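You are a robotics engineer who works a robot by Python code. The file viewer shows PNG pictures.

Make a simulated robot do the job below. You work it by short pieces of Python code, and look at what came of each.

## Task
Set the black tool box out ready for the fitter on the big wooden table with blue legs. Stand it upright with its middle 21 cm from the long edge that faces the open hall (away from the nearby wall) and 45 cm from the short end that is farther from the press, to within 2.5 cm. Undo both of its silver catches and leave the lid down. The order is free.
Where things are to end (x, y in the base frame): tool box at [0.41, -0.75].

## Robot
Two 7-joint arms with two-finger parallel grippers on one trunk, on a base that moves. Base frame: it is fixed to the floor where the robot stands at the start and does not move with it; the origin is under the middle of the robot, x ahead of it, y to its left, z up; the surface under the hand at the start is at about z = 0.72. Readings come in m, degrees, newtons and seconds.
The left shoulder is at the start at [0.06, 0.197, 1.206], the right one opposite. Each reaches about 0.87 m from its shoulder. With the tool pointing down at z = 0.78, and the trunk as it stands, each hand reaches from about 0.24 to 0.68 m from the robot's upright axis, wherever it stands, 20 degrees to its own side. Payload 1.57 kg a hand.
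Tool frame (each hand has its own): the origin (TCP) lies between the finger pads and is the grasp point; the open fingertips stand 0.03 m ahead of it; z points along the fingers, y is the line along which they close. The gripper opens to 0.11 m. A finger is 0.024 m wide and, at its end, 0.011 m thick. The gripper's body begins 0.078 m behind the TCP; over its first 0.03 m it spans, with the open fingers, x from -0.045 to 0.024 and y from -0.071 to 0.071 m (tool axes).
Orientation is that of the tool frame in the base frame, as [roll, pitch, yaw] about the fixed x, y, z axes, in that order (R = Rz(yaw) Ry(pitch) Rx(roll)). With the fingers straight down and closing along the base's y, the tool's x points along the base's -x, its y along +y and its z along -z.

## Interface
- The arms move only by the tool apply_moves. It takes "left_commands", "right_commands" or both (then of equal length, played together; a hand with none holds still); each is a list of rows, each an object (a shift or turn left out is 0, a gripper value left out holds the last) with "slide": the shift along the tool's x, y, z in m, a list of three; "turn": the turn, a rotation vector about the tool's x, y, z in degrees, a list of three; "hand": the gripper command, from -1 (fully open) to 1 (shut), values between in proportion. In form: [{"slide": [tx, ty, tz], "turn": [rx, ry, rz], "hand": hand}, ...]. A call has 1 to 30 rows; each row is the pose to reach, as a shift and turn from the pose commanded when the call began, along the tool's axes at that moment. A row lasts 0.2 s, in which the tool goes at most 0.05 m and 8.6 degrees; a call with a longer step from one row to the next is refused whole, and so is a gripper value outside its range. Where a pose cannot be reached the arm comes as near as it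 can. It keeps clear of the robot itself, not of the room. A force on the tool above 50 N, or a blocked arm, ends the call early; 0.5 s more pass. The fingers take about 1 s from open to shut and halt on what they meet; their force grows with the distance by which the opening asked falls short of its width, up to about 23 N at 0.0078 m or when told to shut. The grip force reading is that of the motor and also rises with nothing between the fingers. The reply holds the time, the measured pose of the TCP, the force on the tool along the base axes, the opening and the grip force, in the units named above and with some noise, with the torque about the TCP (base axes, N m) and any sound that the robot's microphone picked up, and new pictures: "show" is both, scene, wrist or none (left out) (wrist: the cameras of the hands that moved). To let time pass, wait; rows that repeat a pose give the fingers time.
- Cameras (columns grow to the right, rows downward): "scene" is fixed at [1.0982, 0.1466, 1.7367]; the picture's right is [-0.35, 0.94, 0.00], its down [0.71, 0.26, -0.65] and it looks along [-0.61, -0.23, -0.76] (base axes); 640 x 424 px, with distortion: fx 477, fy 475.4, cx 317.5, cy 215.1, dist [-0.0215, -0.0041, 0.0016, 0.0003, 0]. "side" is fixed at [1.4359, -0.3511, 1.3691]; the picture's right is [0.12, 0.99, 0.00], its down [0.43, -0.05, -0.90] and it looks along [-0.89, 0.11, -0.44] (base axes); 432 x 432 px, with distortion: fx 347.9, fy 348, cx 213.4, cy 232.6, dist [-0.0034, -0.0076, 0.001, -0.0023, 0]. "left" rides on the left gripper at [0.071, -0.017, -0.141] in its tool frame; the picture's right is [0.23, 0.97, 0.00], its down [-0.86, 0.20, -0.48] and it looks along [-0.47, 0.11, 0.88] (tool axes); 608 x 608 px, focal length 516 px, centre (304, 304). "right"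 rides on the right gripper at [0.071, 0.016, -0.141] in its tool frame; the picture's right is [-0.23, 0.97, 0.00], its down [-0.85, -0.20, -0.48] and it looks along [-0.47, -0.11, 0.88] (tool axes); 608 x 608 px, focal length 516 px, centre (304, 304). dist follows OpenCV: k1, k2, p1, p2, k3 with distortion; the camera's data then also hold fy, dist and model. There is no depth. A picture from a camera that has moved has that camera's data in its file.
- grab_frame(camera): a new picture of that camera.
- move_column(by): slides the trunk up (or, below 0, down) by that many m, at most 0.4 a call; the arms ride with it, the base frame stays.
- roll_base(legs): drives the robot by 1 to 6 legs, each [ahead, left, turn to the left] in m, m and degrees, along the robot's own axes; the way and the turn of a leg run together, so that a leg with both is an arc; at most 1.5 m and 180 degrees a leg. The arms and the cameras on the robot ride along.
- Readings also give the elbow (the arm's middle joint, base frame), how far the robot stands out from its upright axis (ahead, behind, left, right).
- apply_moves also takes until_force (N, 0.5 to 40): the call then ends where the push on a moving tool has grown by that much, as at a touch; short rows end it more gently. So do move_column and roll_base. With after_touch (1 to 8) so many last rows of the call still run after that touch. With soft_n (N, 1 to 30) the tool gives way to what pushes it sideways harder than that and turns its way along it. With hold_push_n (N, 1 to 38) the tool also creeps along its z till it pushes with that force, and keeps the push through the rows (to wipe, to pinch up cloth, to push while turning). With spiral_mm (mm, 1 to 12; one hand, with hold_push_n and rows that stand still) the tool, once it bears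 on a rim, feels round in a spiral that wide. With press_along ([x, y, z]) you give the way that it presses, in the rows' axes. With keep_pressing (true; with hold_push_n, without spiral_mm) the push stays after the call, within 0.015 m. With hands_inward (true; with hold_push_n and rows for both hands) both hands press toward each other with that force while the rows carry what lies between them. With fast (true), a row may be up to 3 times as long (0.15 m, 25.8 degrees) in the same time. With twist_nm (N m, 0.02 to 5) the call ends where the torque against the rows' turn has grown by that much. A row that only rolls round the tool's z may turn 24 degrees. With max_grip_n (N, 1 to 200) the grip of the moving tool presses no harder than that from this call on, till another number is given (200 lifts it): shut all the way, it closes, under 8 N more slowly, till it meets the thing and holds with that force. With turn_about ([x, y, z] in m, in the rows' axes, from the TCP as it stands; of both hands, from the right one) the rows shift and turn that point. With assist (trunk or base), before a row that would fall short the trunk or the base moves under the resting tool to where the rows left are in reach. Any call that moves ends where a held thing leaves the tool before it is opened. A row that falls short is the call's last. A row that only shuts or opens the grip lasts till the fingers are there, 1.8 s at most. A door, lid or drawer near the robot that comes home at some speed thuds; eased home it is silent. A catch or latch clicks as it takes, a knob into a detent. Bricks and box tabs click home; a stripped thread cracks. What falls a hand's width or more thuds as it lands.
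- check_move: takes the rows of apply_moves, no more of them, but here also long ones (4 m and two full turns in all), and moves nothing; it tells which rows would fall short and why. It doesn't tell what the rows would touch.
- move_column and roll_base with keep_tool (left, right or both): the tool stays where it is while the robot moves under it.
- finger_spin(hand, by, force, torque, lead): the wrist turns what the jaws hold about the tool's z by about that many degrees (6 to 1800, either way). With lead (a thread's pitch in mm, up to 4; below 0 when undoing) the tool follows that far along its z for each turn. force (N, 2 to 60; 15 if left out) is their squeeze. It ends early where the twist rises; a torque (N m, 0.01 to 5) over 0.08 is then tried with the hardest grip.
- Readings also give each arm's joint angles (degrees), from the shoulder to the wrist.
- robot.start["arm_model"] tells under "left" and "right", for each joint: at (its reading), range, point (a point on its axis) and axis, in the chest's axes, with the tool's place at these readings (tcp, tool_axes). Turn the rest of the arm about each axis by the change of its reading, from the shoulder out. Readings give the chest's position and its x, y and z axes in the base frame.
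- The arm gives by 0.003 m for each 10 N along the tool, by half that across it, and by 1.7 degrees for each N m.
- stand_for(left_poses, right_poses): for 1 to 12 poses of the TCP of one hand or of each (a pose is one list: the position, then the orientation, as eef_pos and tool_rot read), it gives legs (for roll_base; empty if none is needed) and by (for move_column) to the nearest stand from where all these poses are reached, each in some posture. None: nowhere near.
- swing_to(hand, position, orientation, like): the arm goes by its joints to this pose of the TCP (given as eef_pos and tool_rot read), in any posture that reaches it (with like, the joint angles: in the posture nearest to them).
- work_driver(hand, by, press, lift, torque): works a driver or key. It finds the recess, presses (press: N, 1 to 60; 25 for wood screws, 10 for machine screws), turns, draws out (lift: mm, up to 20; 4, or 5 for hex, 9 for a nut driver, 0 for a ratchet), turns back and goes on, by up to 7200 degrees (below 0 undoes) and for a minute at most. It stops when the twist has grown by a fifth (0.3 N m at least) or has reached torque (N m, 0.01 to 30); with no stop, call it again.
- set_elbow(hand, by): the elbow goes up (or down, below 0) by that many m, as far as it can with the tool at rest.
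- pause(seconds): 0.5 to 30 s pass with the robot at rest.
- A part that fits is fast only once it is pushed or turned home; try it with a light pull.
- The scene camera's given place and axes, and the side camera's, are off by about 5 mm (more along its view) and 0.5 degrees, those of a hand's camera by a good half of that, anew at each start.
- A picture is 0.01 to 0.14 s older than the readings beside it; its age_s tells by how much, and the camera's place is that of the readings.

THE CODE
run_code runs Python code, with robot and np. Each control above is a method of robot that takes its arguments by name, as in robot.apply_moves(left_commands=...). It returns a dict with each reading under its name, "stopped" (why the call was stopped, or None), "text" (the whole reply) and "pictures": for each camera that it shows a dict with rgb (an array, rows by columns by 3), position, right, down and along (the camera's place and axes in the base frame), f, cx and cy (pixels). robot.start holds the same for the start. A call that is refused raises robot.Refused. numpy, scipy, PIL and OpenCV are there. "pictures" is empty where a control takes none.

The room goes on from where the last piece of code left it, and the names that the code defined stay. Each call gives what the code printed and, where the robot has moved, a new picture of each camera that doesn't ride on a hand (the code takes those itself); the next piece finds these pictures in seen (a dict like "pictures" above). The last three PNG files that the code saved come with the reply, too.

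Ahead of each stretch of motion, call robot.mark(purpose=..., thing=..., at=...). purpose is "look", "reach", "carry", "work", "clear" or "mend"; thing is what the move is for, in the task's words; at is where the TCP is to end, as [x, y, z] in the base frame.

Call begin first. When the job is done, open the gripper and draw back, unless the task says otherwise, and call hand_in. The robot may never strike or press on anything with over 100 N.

Request:
begin()

```text
The code runs in /workdir/runs/start0.
time: 0.0
left_eef_pos: [0.4156, 0.3578, 1.0937]
left_tool_rot: [180.0, 0.0, 179.9]
left_ft_force: [0.2, 0.1, -0.5]
left_torque: [0.02, -0.04, 0.03]
left_grip_width: 0.1099
left_grasp_force: 0.1
left_joint angles: [25.5, 15.8, 1.2, 110.9, -0.4, 53.2, -24.1]
left_elbow: [0.1648, 0.2505, 1.4957]
right_eef_pos: [0.3538, -0.3817, 1.0757]
right_tool_rot: [180.0, 0.0, 179.9]
right_ft_force: [0.4, 0.5, -0.1]
right_torque: [-0.02, 0.01, 0.01]
right_grip_width: 0.11
right_grasp_force: 0.1
right_joint angles: [30.1, 10.8, -2.3, 122.0, 0.6, 47.2, -32.7]
right_elbow: [0.1415, -0.2417, 1.5033]
trunk travel left (down, up): [-0.701, 0.289]
robot x, y, heading: [-0.0016, -0.0004, -0.1]
stands out: [0.468, 0.289, 0.429, 0.451]
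chest position: [0.0016, 0.0001, 1.2057]
chest axes: [[1.0, 0.0, -0.0017], [0.0, 1.0, 0.0001], [0.0017, -0.0001, 1.0]]
at 0 s; pictures: scene, side
```

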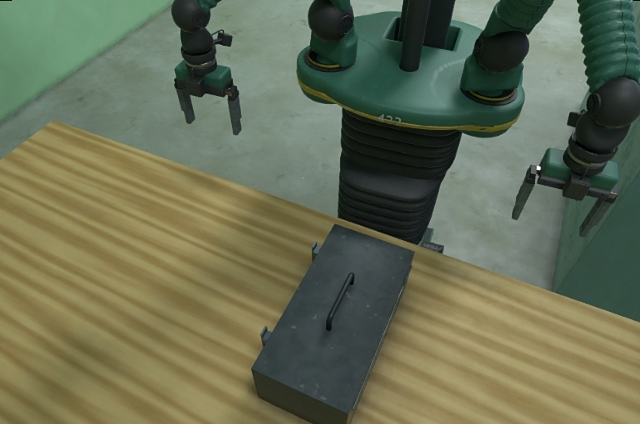

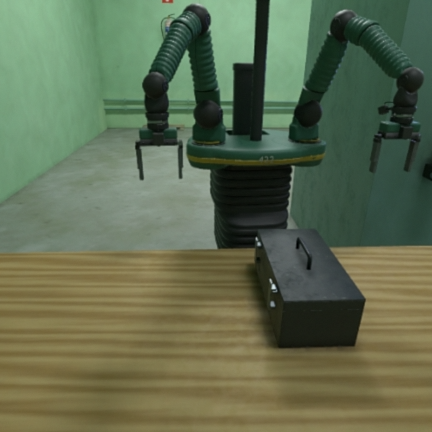

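```python
from PIL import Image
import cv2, json
print(robot.start.keys())
print(robot.start['arm_model'])
P={}
for c in ['scene','side','left','right']:
    r=robot.grab_frame(camera=c)
    p=r['pictures'][c]; P[c]=p
    print(c,{k:v for k,v in p.items() if k!='rgb'})
Image.fromarray(P['left']['rgb']).save('l.png');Image.fromarray(P['right']['rgb']).save('r.png')
Image.fromarray(P['scene']['rgb']).crop((220,200,460,424)).resize((1200,1120),Image.BICUBIC).save('s.png')
```

```text
dict_keys(['stopped', 'text', 'time', 'left_eef_pos', 'left_tool_rot', 'left_ft_force', 'left_torque', 'left_grip_width', 'left_grasp_force', 'left_joint angles', 'left_elbow', 'right_eef_pos', 'right_tool_rot', 'right_ft_force', 'right_torque', 'right_grip_width', 'right_grasp_force', 'right_joint angles', 'right_elbow', 'trunk travel left (down, up)', 'robot x, y, heading', 'stands out', 'chest position', 'chest axes', 'pictures', 'arm_model'])
{'left': {'at': [25.53, 15.84, 1.21, 110.93, -0.4, 53.18, -24.12], 'range': [[-129.0, 129.0], [-18.0, 155.0], [-147.0, 147.0], [2.0, 147.0], [-164.0, 164.0], [-115.0, 115.0], [-172.0, 172.0]], 'point': [[0.0582, 0.1973, -0.0989], [0.058, 0.1973, 0.0011], [0.0808, 0.2082, 0.0907], [0.1651, 0.2478, 0.2904], [0.2568, 0.2892, 0.2597], [0.4109, 0.358, 0.134], [0.4111, 0.358, 0.064]], 'axis': [[-0.0017, 0.0001, 1.0], [-0.431, 0.9024, -0.0008], [-0.2446, -0.1177, -0.9624], [-0.4125, 0.9109, -0.0065], [-0.7322, -0.3273, 0.5973], [-0.4088, 0.9126, -0.0009], [-0.0026, -0.0001, 1.0]], 'slides': [False, False, False, False, False, False, False], 'tcp': [0.4115, 0.3581, -0.109], 'tool_axes': [[-1.0, -0.0001, -0.0026], [-0.0001, 1.0, 0.0001], [0.0026, 0.0001, -1.0]]}, 'right': {'at': [30.07, 10.82, -2.26, 121.96, 0.63, 47.2, -32.73], 'range': [[-129.0, 129.0], [-18.0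, 155.0], [-147.0, 147.0], [2.0, 147.0], [-164.0, 164.0], [-115.0, 115.0], [-172.0, 172.0]], 'point': [[0.0582, -0.1971, -0.0989], [0.058, -0.1971, 0.0011], [0.073, -0.2059, 0.0926], [0.1374, -0.245, 0.2997], [0.2191, -0.2969, 0.2586], [0.3493, -0.3803, 0.116], [0.3495, -0.3803, 0.046]], 'axis': [[0.0017, -0.0001, -1.0], [0.5011, 0.8654, 0.0008], [0.1608, -0.094, 0.9825], [0.5343, 0.8453, -0.0066], [0.619, -0.3965, -0.678], [0.5406, 0.8413, 0.0015], [0.0024, 0.0002, -1.0]], 'slides': [False, False, False, False, False, False, False], 'tcp': [0.3499, -0.3803, -0.127], 'tool_axes': [[-1.0, -0.0001, -0.0024], [-0.0001, 1.0, 0.0002], [0.0024, 0.0002, -1.0]]}}
scene {'position': array([1.0982, 0.1466, 1.7367]), 'right': array([-0.3481,  0.9375,  0.    ]), 'down': array([ 0.709 ,  0.2632, -0.6543]), 'along': array([-0.6134, -0.2277, -0.7562]), 'f': 477.0, 'cx': 317.5, 'cy': 215.1, 'fy': 475.4, 'dist': array([-0.0215, -0.0041,  0.0016,  0.0003,  0.    ]), 'model': 'radial', 'age_s': 0.089}
side {'position': array([ 1.4359, -0.3511,  1.3691]), 'right': array([0.124 , 0.9923, 0.    ]), 'down': array([ 0.4342, -0.0543, -0.8992]), 'along': array([-0.8922,  0.1115, -0.4376]), 'f': 347.9, 'cx': 213.4, 'cy': 232.6, 'fy': 348.0, 'dist': array([-0.0034, -0.0076,  0.001 , -0.0023,  0.    ]), 'model': 'radial', 'age_s': 0.077}
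left {'position': array([0.3432, 0.3425, 1.2343]), 'right': array([-0.2283,  0.9736, -0.001 ]), 'down': array([0.8554, 0.2011, 0.4773]), 'along': array([ 0.4649,  0.1082, -0.8788]), 'f': 516.5, 'cx': 304.0, 'cy': 304.0, 'age_s': 0.066}
right {'position': array([ 0.2828, -0.3627,  1.2174]), 'right': array([0.2271, 0.9739, 0.0017]), 'down': array([ 0.855 , -0.2003,  0.4785]), 'along': array([ 0.4663, -0.1073, -0.8781]), 'f': 516.5, 'cx': 304.0, 'cy': 304.0, 'age_s': 0.074}
at 0 s; pictures: l.png, r.png, s.png
```

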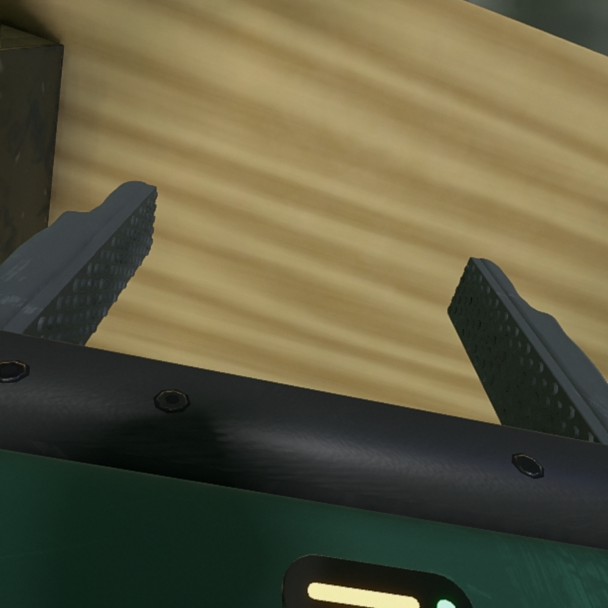

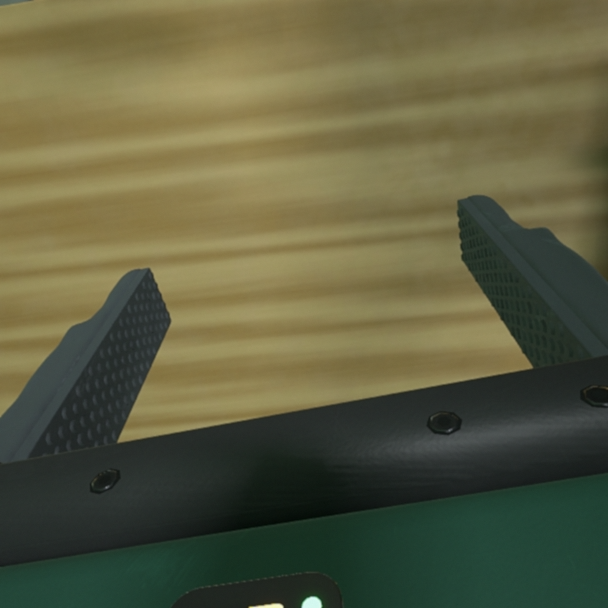

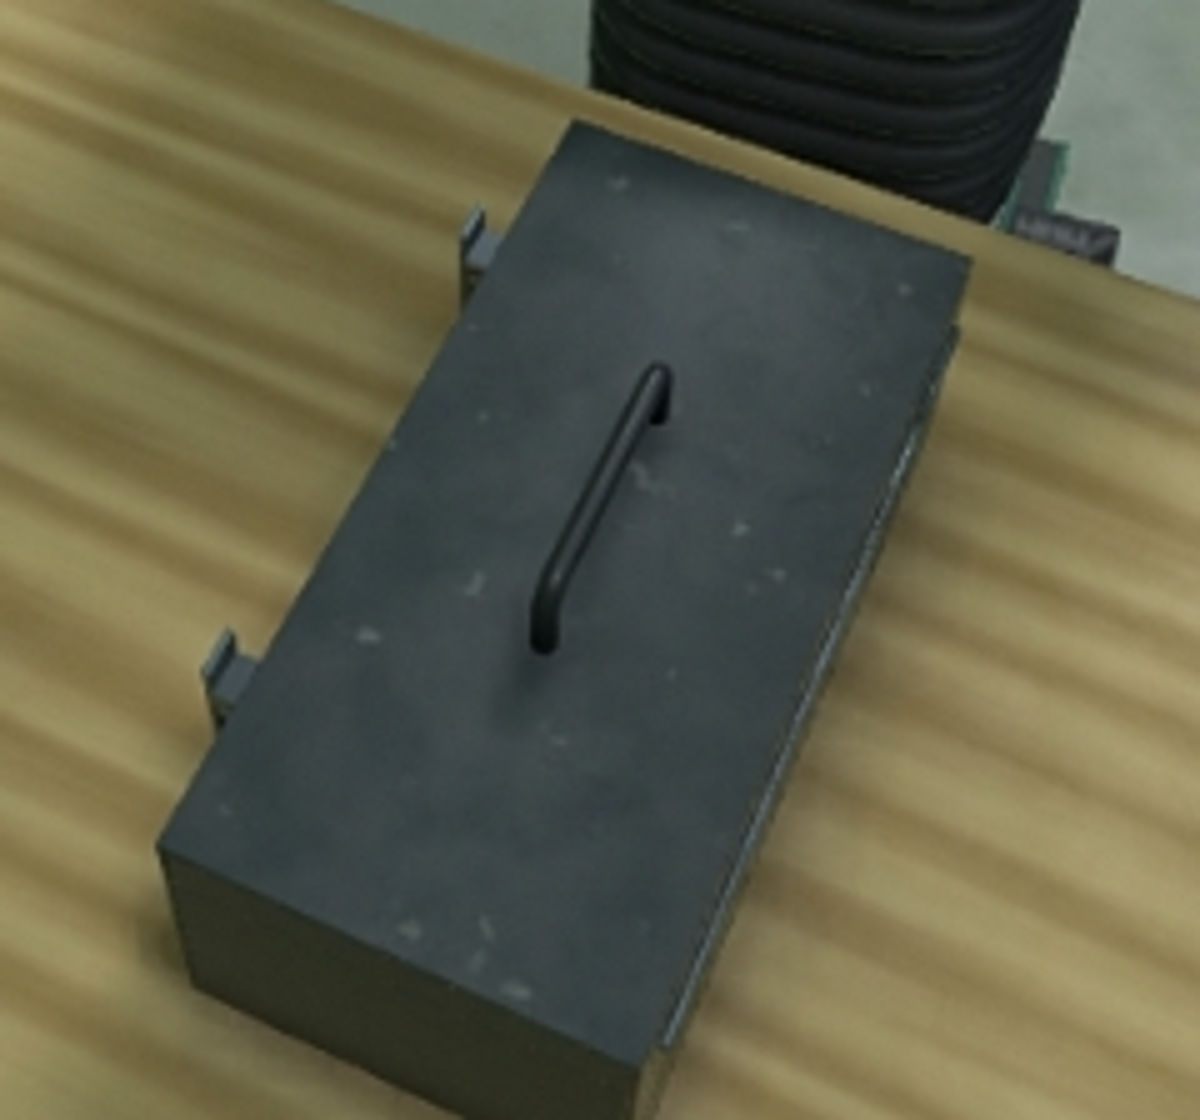

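```python
def avg(c,n=8):
    ims=[]
    for i in range(n):
        p=robot.grab_frame(camera=c)['pictures'][c]; ims.append(p['rgb'].astype(float))
    p=dict(p); p['rgb']=np.clip(np.mean(ims,0),0,255).astype(np.uint8); return p
def K(p): return np.array([[p['f'],0,p['cx']],[0,p.get('fy',p['f']),p['cy']],[0,0,1.]])
def ray(p,u,v):
    x=cv2.undistortPoints(np.array([[[u,v]]],float),K(p),np.array(p.get('dist',np.zeros(5)),float))[0,0]
    d=x[0]*np.array(p['right'])+x[1]*np.array(p['down'])+np.array(p['along']); return np.array(p['position']),d/np.linalg.norm(d)
def onz(p,u,v,z):
    o,d=ray(p,u,v); return o+d*(z-o[2])/d[2]
def proj(p,X):
    X=np.atleast_2d(X)-p['position']; R=np.array([p['right'],p['down'],p['along']])
    return cv2.projectPoints((X@R.T).reshape(-1,1,3),np.zeros(3),np.zeros(3),K(p),np.array(p.get('dist',np.zeros(5)),float))[0][:,0]
def tri(obs):
    A=np.zeros((3,3));b=np.zeros(3);rs=[]
    for p,u,v in obs:
        o,d=ray(p,u,v);M=np.eye(3)-np.outer(d,d);A+=M;b+=M@o;rs.append((o,M))
    X=np.linalg.solve(A,b);return X.round(4),[round(float(np.linalg.norm(M@(X-o))),4) for o,M in rs]
def crop(p,box,s,name,gamma=1.0):
    a=(255*(p['rgb']/255.)**gamma).astype(np.uint8)
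    Image.fromarray(a).crop(box).resize((int((box[2]-box[0])*s),int((box[3]-box[1])*s)),Image.BICUBIC).save(name)
S=avg('scene');D=avg('side')
crop(D,(240,215,380,355),8,'d.png',0.7)
crop(D,(245,225,295,320),12,'d2.png',0.7)
crop(S,(245,230,335,360),9,'s2.png',0.7)
```

```text
at 0 s; pictures: d.png, d2.png, s2.png
```

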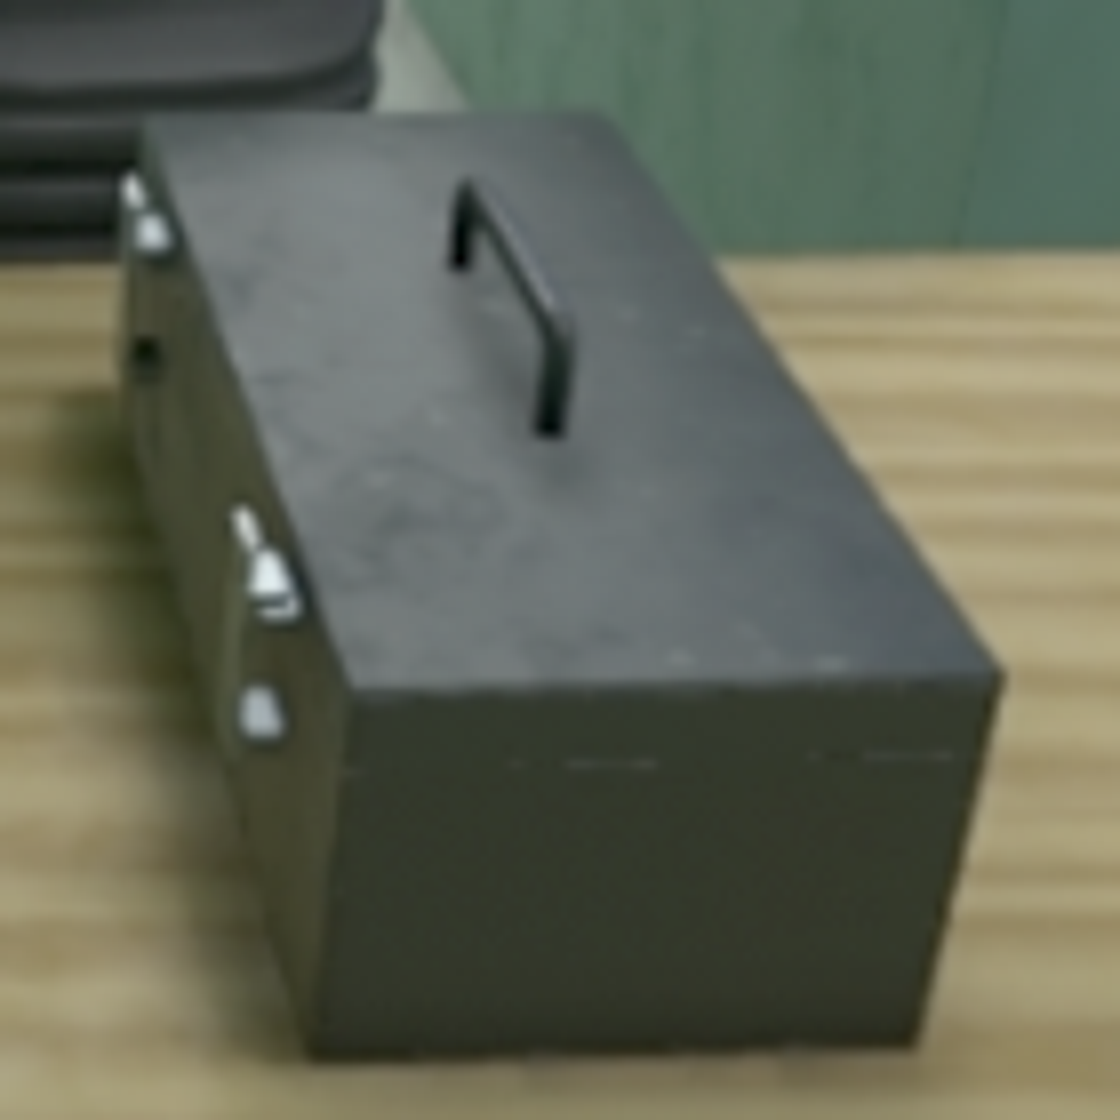

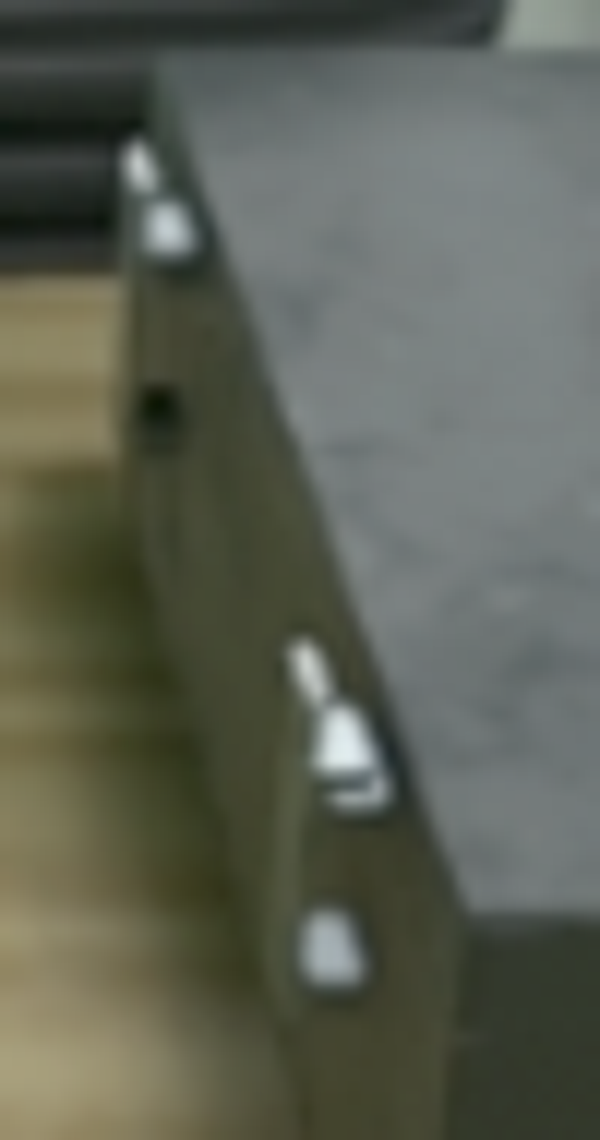

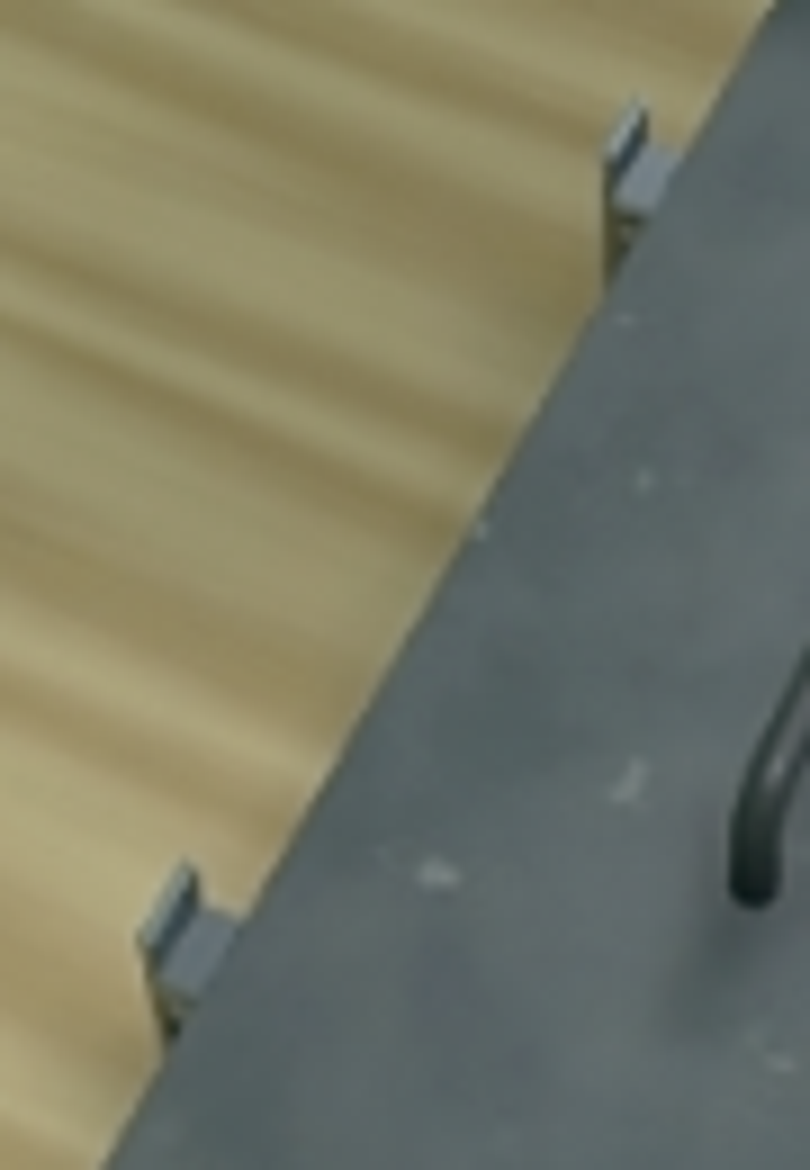

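```python
def s1(u,v): return (S,220+u/5-.5,200+v/5-.5)
def s2(u,v): return (S,245+u/9-.5,230+v/9-.5)
def d1(u,v): return (D,240+u/8-.5,215+v/8-.5)
def d2(u,v): return (D,245+u/12-.5,225+v/12-.5)
pts={'near -y':[s1(574,119),d1(143,116)],'near +y':[s1(973,260),d1(607,112)],'far -y':[s1(158,846),d1(352,692)],'far +y':[s1(640,1068),d1(1004,674)],
'far -y bot':[s1(195,988),d1(308,1060)],'hfoot near':[s1(660,418),d1(460,266)],'hfoot far':[s1(544,645),d1(550,432)],
'htop near':[s1(659,372),d1(467,187)],'htop far':[s1(545,597),d1(560,325)],
'tab1 near':[s2(640,100),d2(133,142)],'tab1 far':[s2(610,160),d2(147,190)],'tab2 near':[s2(187,865),d2(298,643)],'tab2 far':[s2(146,943),d2(320,700)],
'hook2 far':[s2(180,990),d2(345,772)],'hook1 far':[s2(635,212),d2(172,252)]}
for k,v in pts.items(): print(k,*tri(v))
for uv in [(52,122),(0,160),(200,173),(330,216),(450,257),(639,321)]: print(uv,onz(S,*uv,0.72))
for uv in [(0,253),(200,249),(431,245)]: print(uv,onz(D,*uv,0.72))
print(onz(P['right'],0,5,.72),onz(P['left'],465,0,.72),onz(P['left'],607,56,.72))
print(proj(S,[[.41,-.75,.72],[.41,-.75,.85]]),proj(D,[[.41,-.75,.72],[.41,-.75,.85]]))
crop(S,(0,0,640,424),2,'s.png',0.8);crop(D,(0,0,432,432),2.5,'d.png',0.8)
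```

```text
near -y [ 0.3999 -0.0706  0.8645] [0.0013, 0.0013]
near +y [0.4158 0.1274 0.8631] [0.0002, 0.0002]
far -y [ 0.7938 -0.1019  0.8627] [0.002, 0.002]
far +y [0.8084 0.0955 0.862 ] [0.0016, 0.0016]
far -y bot [ 0.7939 -0.1019  0.7177] [0.0033, 0.0033]
hfoot near [0.5452 0.0184 0.864 ] [0.0021, 0.0021]
hfoot far [0.6648 0.008  0.865 ] [0.0017, 0.0017]
htop near [0.5459 0.0166 0.8986] [0.0015, 0.0015]
htop far [0.665  0.0072 0.9063] [0.0028, 0.0028]
tab1 near [ 0.4689 -0.0928  0.8717] [0.0022, 0.0022]
tab1 far [ 0.487  -0.0938  0.8672] [0.0014, 0.0014]
tab2 near [ 0.7048 -0.1123  0.8695] [0.0022, 0.0022]
tab2 far [ 0.7249 -0.1131  0.8686] [0.0021, 0.0021]
hook2 far [ 0.7249 -0.1064  0.8499] [0.0018, 0.0018]
hook1 far [ 0.4879 -0.0865  0.8491] [0.0011, 0.0011]
(52, 122) [ 0.19209998 -1.16232891  0.72      ]
(0, 160) [ 0.40551738 -1.18659229  0.72      ]
(200, 173) [ 0.23822331 -0.55610838  0.72      ]
(330, 216) [ 0.26439672 -0.12539426  0.72      ]
(450, 257) [0.28901983 0.21687562 0.72      ]
(639, 321) [0.31968624 0.67591874 0.72      ]
(0, 253) [ 0.18678427 -1.01237105  0.72      ]
(200, 249) [ 0.25049716 -0.25543129  0.72      ]
(431, 245) [0.33152466 0.66446915 0.72      ]
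[ 0.21296269 -0.60559646  0.72      ] [0.29455024 0.47254315 0.72      ] [0.30619919 0.61287771 0.72      ]
[[112.98017535 195.3340125 ]
 [ 97.73679993 162.87689352]] [[ 55.46622447 280.91494952]
 [ 47.30921417 246.31957203]]
at 0 s; pictures: s.png, d.png
```

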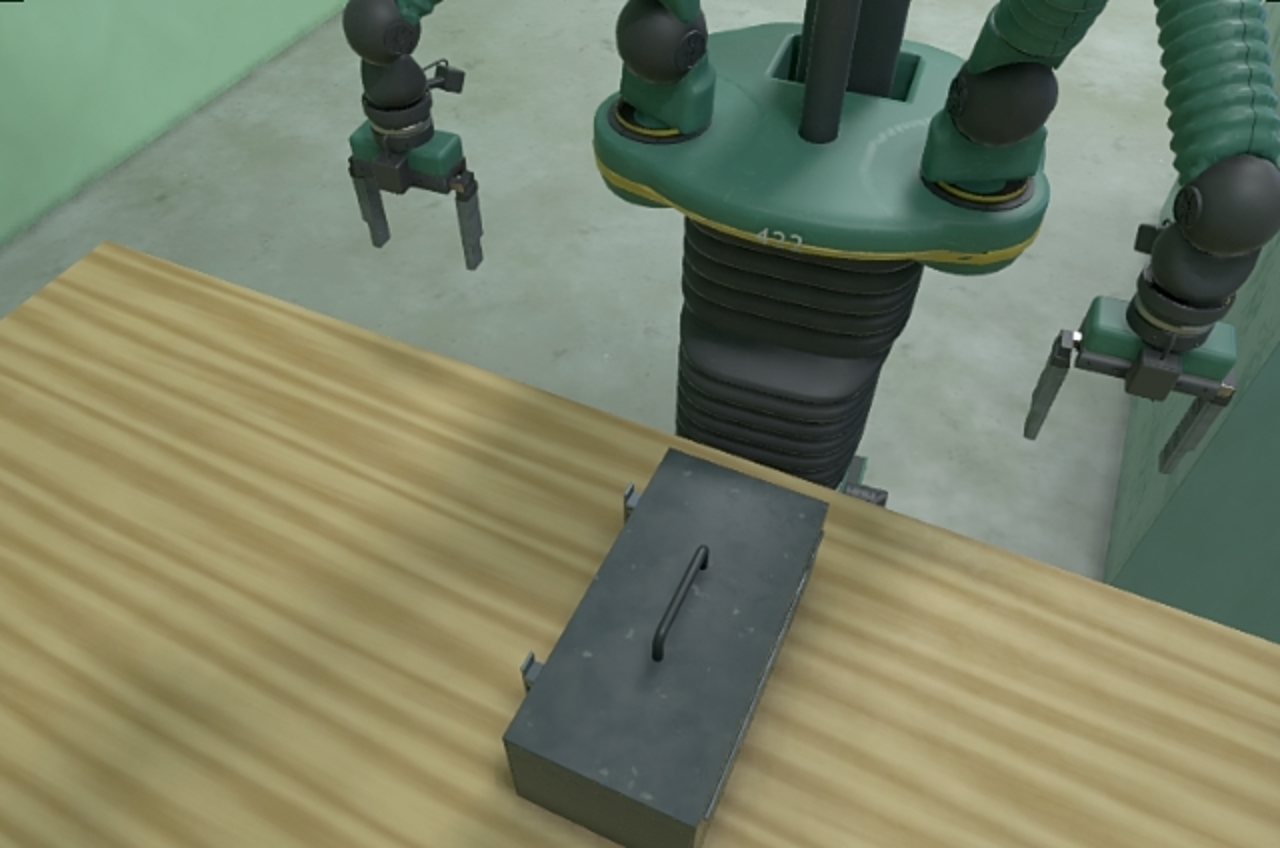

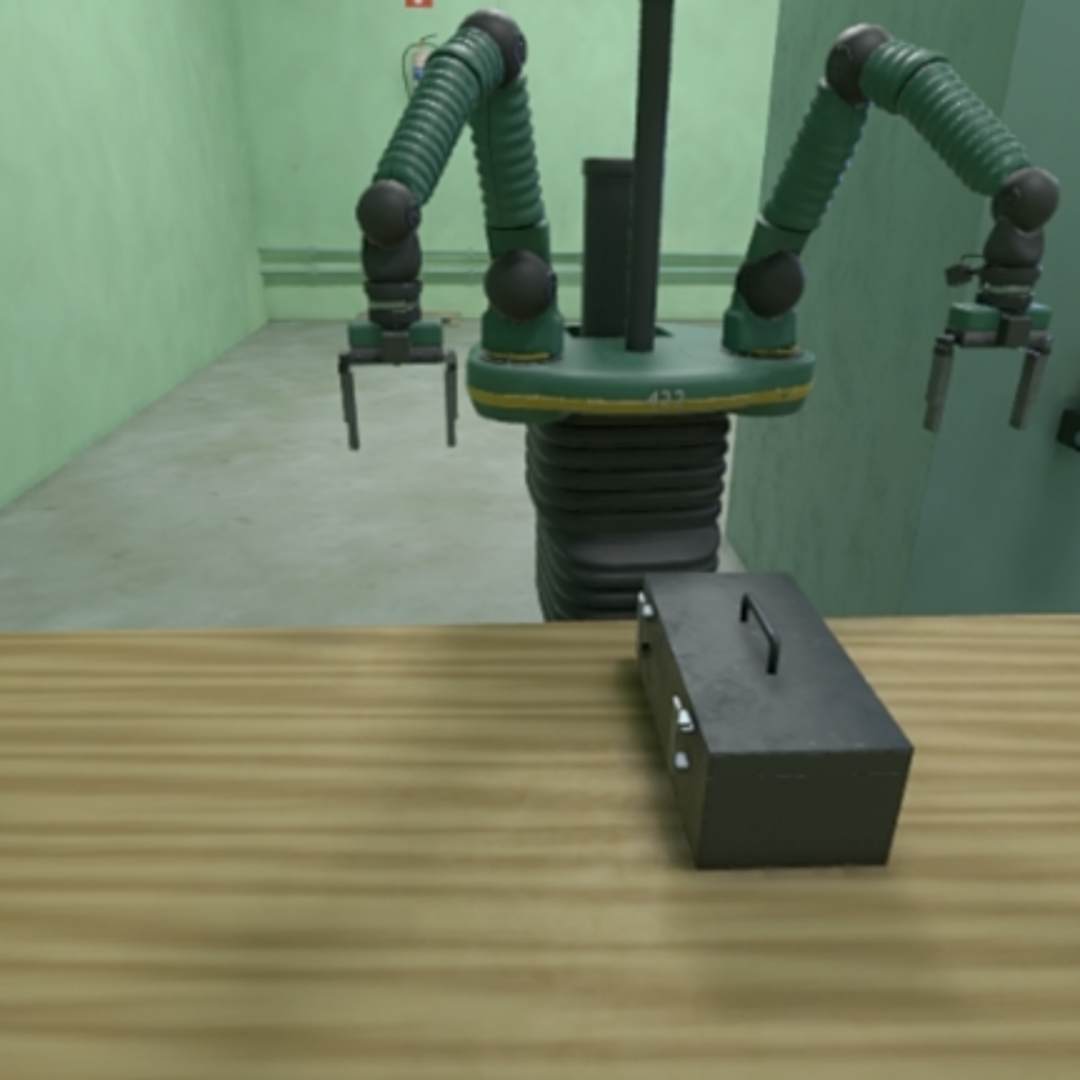

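```python
from scipy.spatial.transform import Rotation as Rot, Slerp
last=robot.start
def RR(rpy): return Rot.from_euler('xyz',rpy,degrees=True)
def state():
    return robot.grab_frame(camera='side')
def pose(h,r=None):
    r=r or last
    return np.array(r[h+'_eef_pos']),RR(r[h+'_tool_rot'])
def g(w): return float(np.clip(1-2*w/0.11,-1,1))
def rows_from(p0,R0,poses):
    out=[]
    for p,R,hd in poses:
        d={'slide':R0.inv().apply(np.array(p)-p0).tolist(),'turn':(R0.inv()*R).as_rotvec(degrees=True).tolist()}
        if hd is not None: d['hand']=hd
        out.append(d)
    return out
def bez(ctrl,t):
    c=[np.array(x,float) for x in ctrl]
    while len(c)>1: c=[a+(b-a)*t for a,b in zip(c[:-1],c[1:])]
    return c[0]
def path(ctrl,R0,R1,n,w0=None,w1=None,ease=0.7):
    sl=Slerp([0,1],Rot.concatenate([R0,R1]));out=[]
    for i in range(1,n+1):
        t=i/n; t=min(1,(1-ease)*t+ease*(3*t*t-2*t**3))
        out.append((bez(ctrl,t),sl(t),None if w1 is None else g(w0+(w1-w0)*t)))
    return out
def show(r,keys=None):
    print(r['text'])
r=state();print(r.keys())
p0,R0=pose('left');RL=RR([180,0,175.4])
print(robot.check_move(left_commands=rows_from(p0,R0,[([.603,.013,.98],RL,None),([.605,.013,.90],RL,None),([.605,.013,.95],RL,None),([.47,0,.95],RL,None)]))['text'])
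```

```text
dict_keys(['stopped', 'text', 'taken', 'pictures'])
every row is in reach
at 0 s; pictures: scene, side
```

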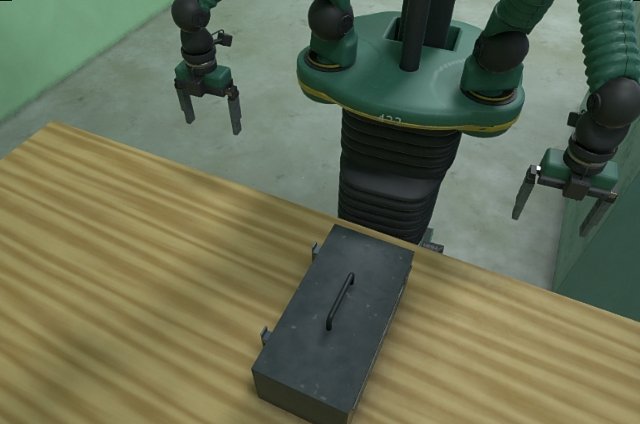

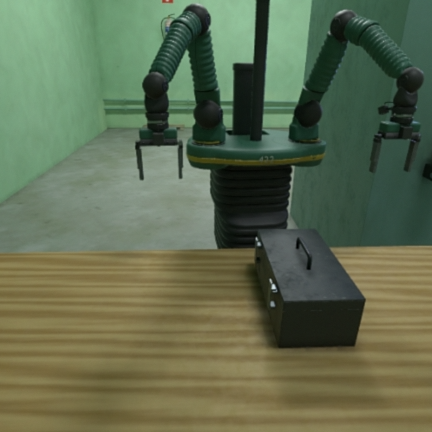

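```python
robot.mark(purpose='reach',thing='handle of the black tool box',at=[.605,.013,.902])
p0,R0=pose('left')
pp=path([p0,[.605,.013,1.06],[.605,.013,.965]],R0,RL,20,0.11,0.06,ease=0.8)
print(np.linalg.norm(np.diff([p0]+[q[0] for q in pp],axis=0),axis=1).round(3))
last=robot.apply_moves(left_commands=rows_from(p0,R0,pp));show(last)
L1=avg('left',4);crop(L1,(0,0,608,608),2,'l.png',0.7)
```

```text
[0.012 0.02  0.027 0.032 0.035 0.037 0.037 0.036 0.034 0.031 0.027 0.023
 0.02  0.016 0.013 0.011 0.009 0.007 0.005 0.003]
time: 5.2
left_eef_pos: [0.604, 0.0158, 0.9659]
left_tool_rot: [179.8, -0.2, 175.7]
left_ft_force: [-0.7, 0.4, -1.1]
left_torque: [-0.03, 0.03, 0.02]
left_grip_width: 0.0587
left_grasp_force: 0.1
left_joint angles: [-15.0, 59.6, 7.0, 60.3, -7.1, 60.7, 17.8]
left_elbow: [0.336, 0.1167, 1.3342]
right_eef_pos: [0.3533, -0.3822, 1.0776]
right_tool_rot: [179.9, 0.0, 179.9]
right_ft_force: [0.3, -0.3, -0.6]
right_torque: [-0.01, 0.02, 0.0]
right_grip_width: 0.11
right_grasp_force: 0.0
right_joint angles: [30.1, 10.6, -2.3, 122.1, 0.6, 47.3, -32.7]
right_elbow: [0.1384, -0.2453, 1.5049]
left joints allow a turn about the tool's z of: [210.0, -140.0]
trunk travel left (down, up): [-0.701, 0.289]
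robot x, y, heading: [-0.0016, -0.0004, -0.1]
stands out: [0.655, 0.29, 0.278, 0.453]
chest position: [0.0021, -0.001, 1.2058]
chest axes: [[1.0, 0.0, -0.0023], [0.0, 1.0, 0.0013], [0.0023, -0.0013, 1.0]]
at 5 s; pictures: scene, side, l.png
```

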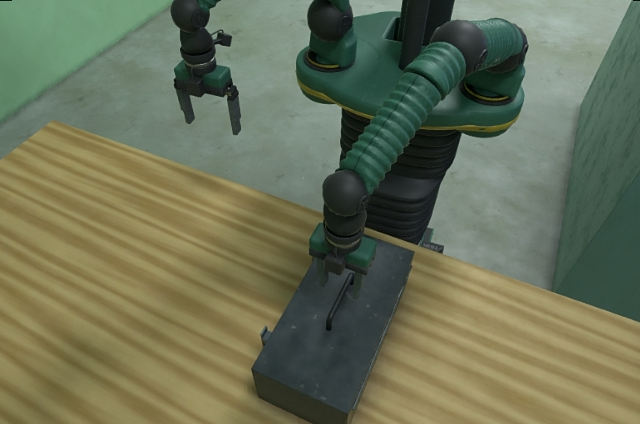

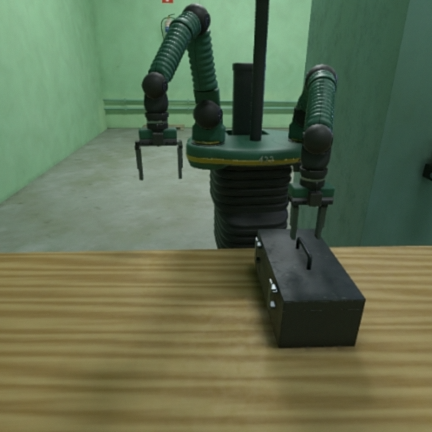

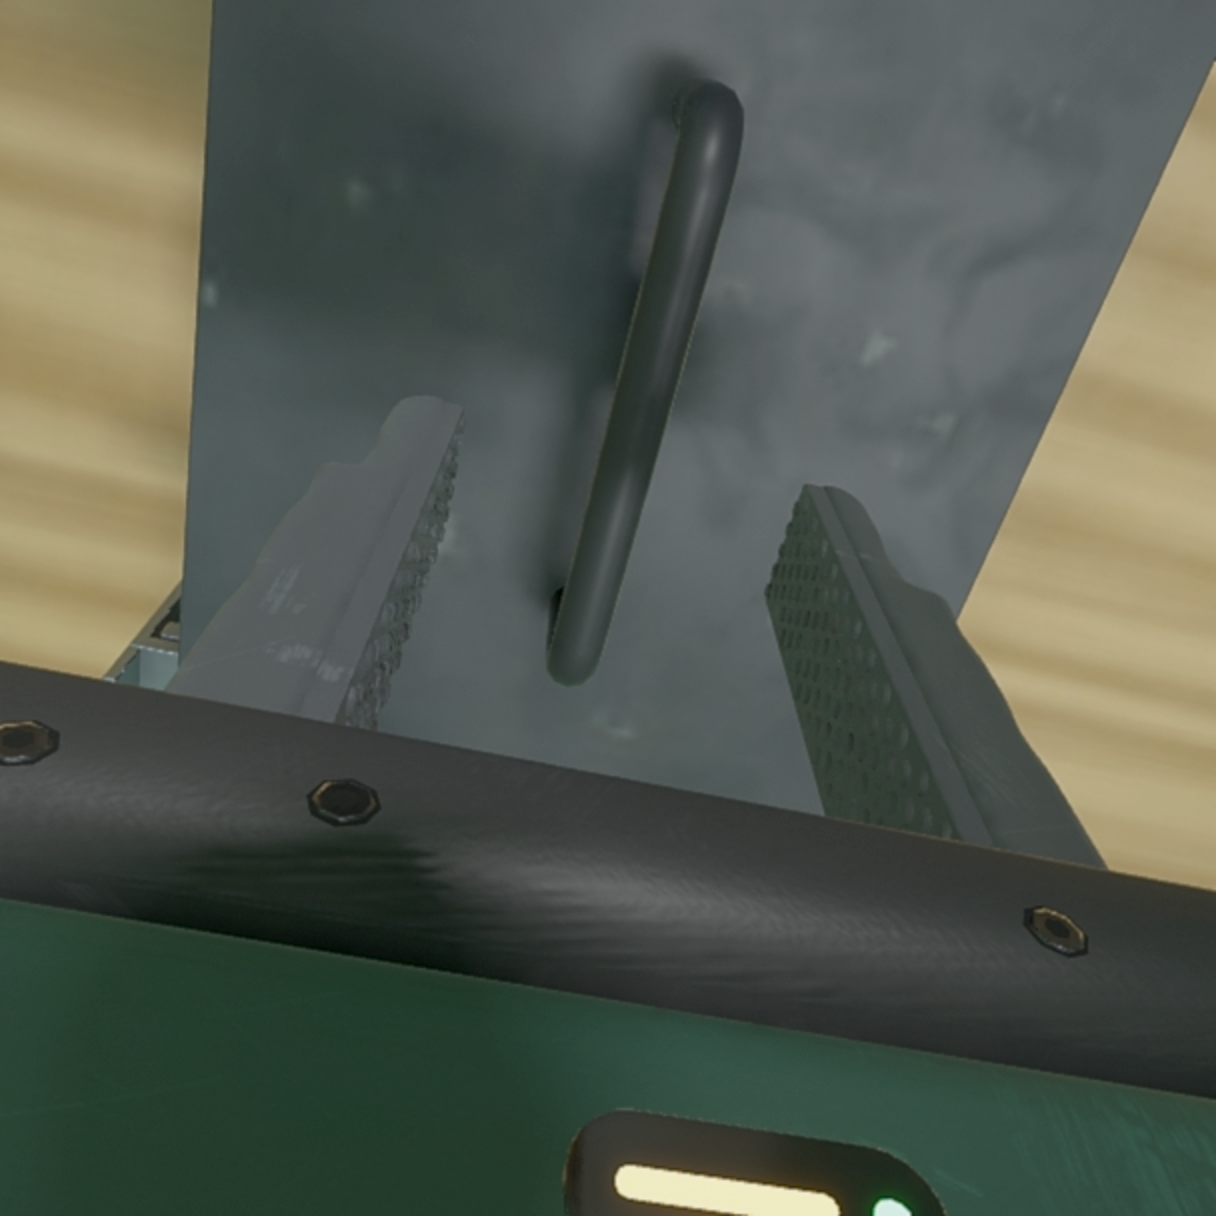

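```python
for z in (.895,.90,.905):
    print(z,onz(L1,712/2,112/2,z),onz(L1,573/2,662/2,z))
for z in (.858,.863,.868):
    print(z,[onz(L1,u/2,v/2,z).round(4) for u,v in [(213,0),(183,580),(1215,62),(958,620)]])
print(tri([(L1,712/2,112/2)]+pts['htop near']),tri([(L1,573/2,662/2)]+pts['htop far']))
p,R=pose('left');w=last['left_grip_width']
for sx in (1,-1):
  for sy in (1,-1): print(sx,sy,2*proj(L1,p+R.apply([.012*sx,w/2*sy,.03])))
S2=avg('scene');D2=avg('side')
tips=[p+R.apply([0,(w/2+.005)*s,.03]) for s in (1,-1)]
print((proj(S2,tips)+.5-[290,220])*8,(proj(D2,tips)+.5-[270,180])*10)
crop(S2,(290,220,400,340),8,'s.png',.6);crop(D2,(270,180,350,280),10,'d.png',.6);crop(L1,(40,280,110,360),12,'l.png',.6)
```

```text
0.895 [0.53885574 0.02619035 0.895     ] [0.6608652  0.01725672 0.895     ]
0.9 [0.53869412 0.02568374 0.9       ] [0.65782736 0.01696071 0.9       ]
0.905 [0.53853251 0.02517713 0.905     ] [0.65478952 0.0166647  0.905     ]
0.858 [array([ 0.5355, -0.0767,  0.858 ]), array([ 0.6737, -0.088 ,  0.858 ]), array([0.514 , 0.1342, 0.858 ]), array([0.6537, 0.1227, 0.858 ])]
0.863 [array([ 0.5354, -0.0751,  0.863 ]), array([ 0.6709, -0.0862,  0.863 ]), array([0.5144, 0.1316, 0.863 ]), array([0.6513, 0.1203, 0.863 ])]
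0.868 [array([ 0.5353, -0.0735,  0.868 ]), array([ 0.668 , -0.0843,  0.868 ]), array([0.5147, 0.129 , 0.868 ]), array([0.6489, 0.1179, 0.868 ])]
(array([0.5405, 0.0204, 0.895 ]), [0.006, 0.005, 0.003]) (array([0.6592, 0.0111, 0.901 ]), [0.006, 0.0055, 0.0046])
1 1 [[780.67947836 485.3698327 ]]
1 -1 [[452.3322661  412.02149306]]
-1 1 [[741.59074381 601.7450925 ]]
-1 -1 [[431.43808246 536.7271007 ]]
[[555.70195974 578.43242399]
 [297.80624775 479.84123668]] [[490.99551166 558.06996319]
 [249.54303632 564.11189559]]
at 5 s; pictures: s.png, d.png, l.png
```

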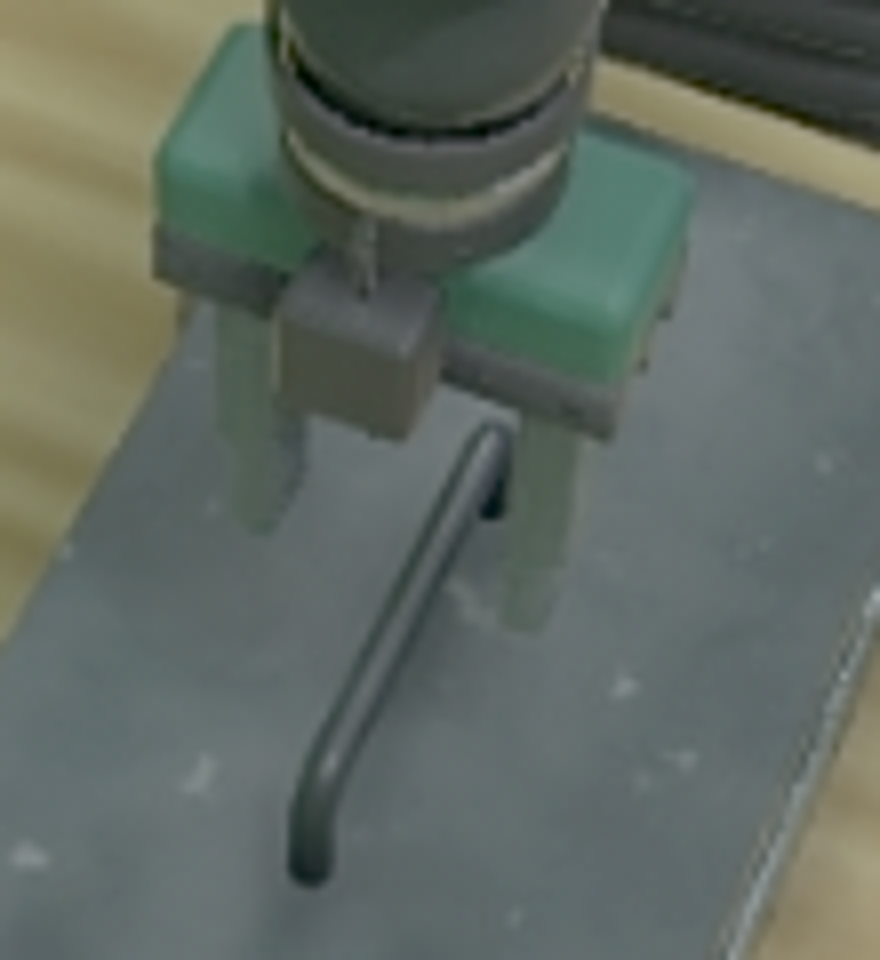

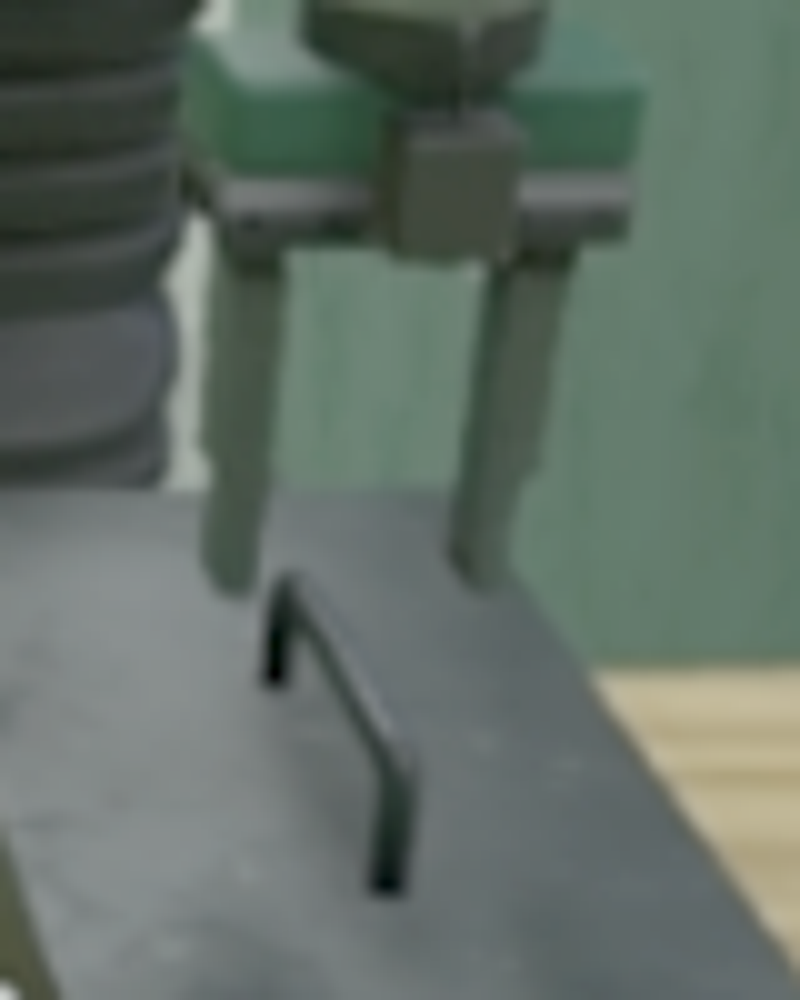

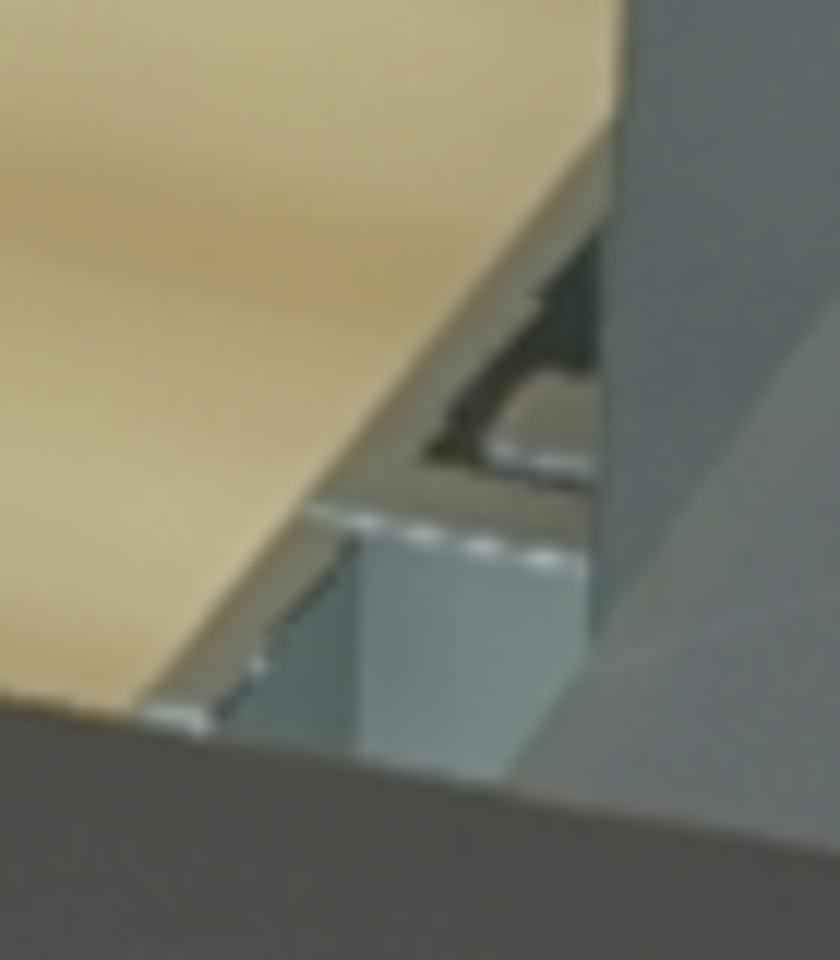

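```python
a=tri([(S2,290+528/8-.5,220+620/8-.5),(D2,270+478/10-.5,180+580/10-.5)]);b=tri([(S2,290+264/8-.5,220+520/8-.5),(D2,270+229/10-.5,180+586/10-.5)])
print(a,b,tips, a[0]-tips[0],b[0]-tips[1])
```

```text
(array([0.6159, 0.0451, 0.9325]), [0.0024, 0.0024]) (array([ 0.6111, -0.025 ,  0.9324]), [0.0026, 0.0026]) [array([0.60647935, 0.05016535, 0.93602027]), array([ 0.60132751, -0.01834079,  0.93578046])] [ 0.00942065 -0.00506535 -0.00352027] [ 0.00977249 -0.00665921 -0.00338046]
at 5 s; pictures: none, as the robot has not moved
```

```python
cL=np.array([.605,.013,.965])
tgt=np.array([.599,.0165,.9035])
robot.mark(purpose='reach',thing='handle of the black tool box',at=tgt.tolist())
pp=path([cL,[.599,.0165,.945],tgt],RL,RL,5,0.06,0.04)
last=robot.apply_moves(left_commands=rows_from(cL,RL,pp+[(tgt,RL,1.0)]));show(last)
cL=tgt
L2=avg('left',2);crop(L2,(0,0,608,608),1.5,'l.png',0.7)
```

```text
time: 7.3
left_eef_pos: [0.5974, 0.0176, 0.9035]
left_tool_rot: [-179.9, 0.2, 175.2]
left_ft_force: [0.4, 1.3, 0.4]
left_torque: [-0.01, -0.05, -0.02]
left_grip_width: 0.0119
left_grasp_force: 23.3
left_joint angles: [-15.0, 64.4, 6.6, 63.3, -7.5, 52.3, 17.6]
left_elbow: [0.3409, 0.1178, 1.3086]
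right_eef_pos: [0.3535, -0.382, 1.0776]
right_tool_rot: [179.9, 0.0, 179.9]
right_ft_force: [0.5, 0.2, 0.2]
right_torque: [0.02, 0.0, 0.0]
right_grip_width: 0.11
right_grasp_force: 0.1
right_joint angles: [30.1, 10.6, -2.3, 122.1, 0.6, 47.3, -32.7]
right_elbow: [0.1384, -0.2453, 1.5049]
left joints allow a turn about the tool's z of: [210.0, -120.0]
trunk travel left (down, up): [-0.701, 0.289]
robot x, y, heading: [-0.0016, -0.0004, -0.1]
stands out: [0.648, 0.289, 0.278, 0.452]
chest position: [0.0023, -0.0007, 1.2058]
chest axes: [[1.0, 0.0, -0.0025], [0.0, 1.0, 0.001], [0.0025, -0.001, 1.0]]
at 7 s; pictures: scene, side, l.png
```

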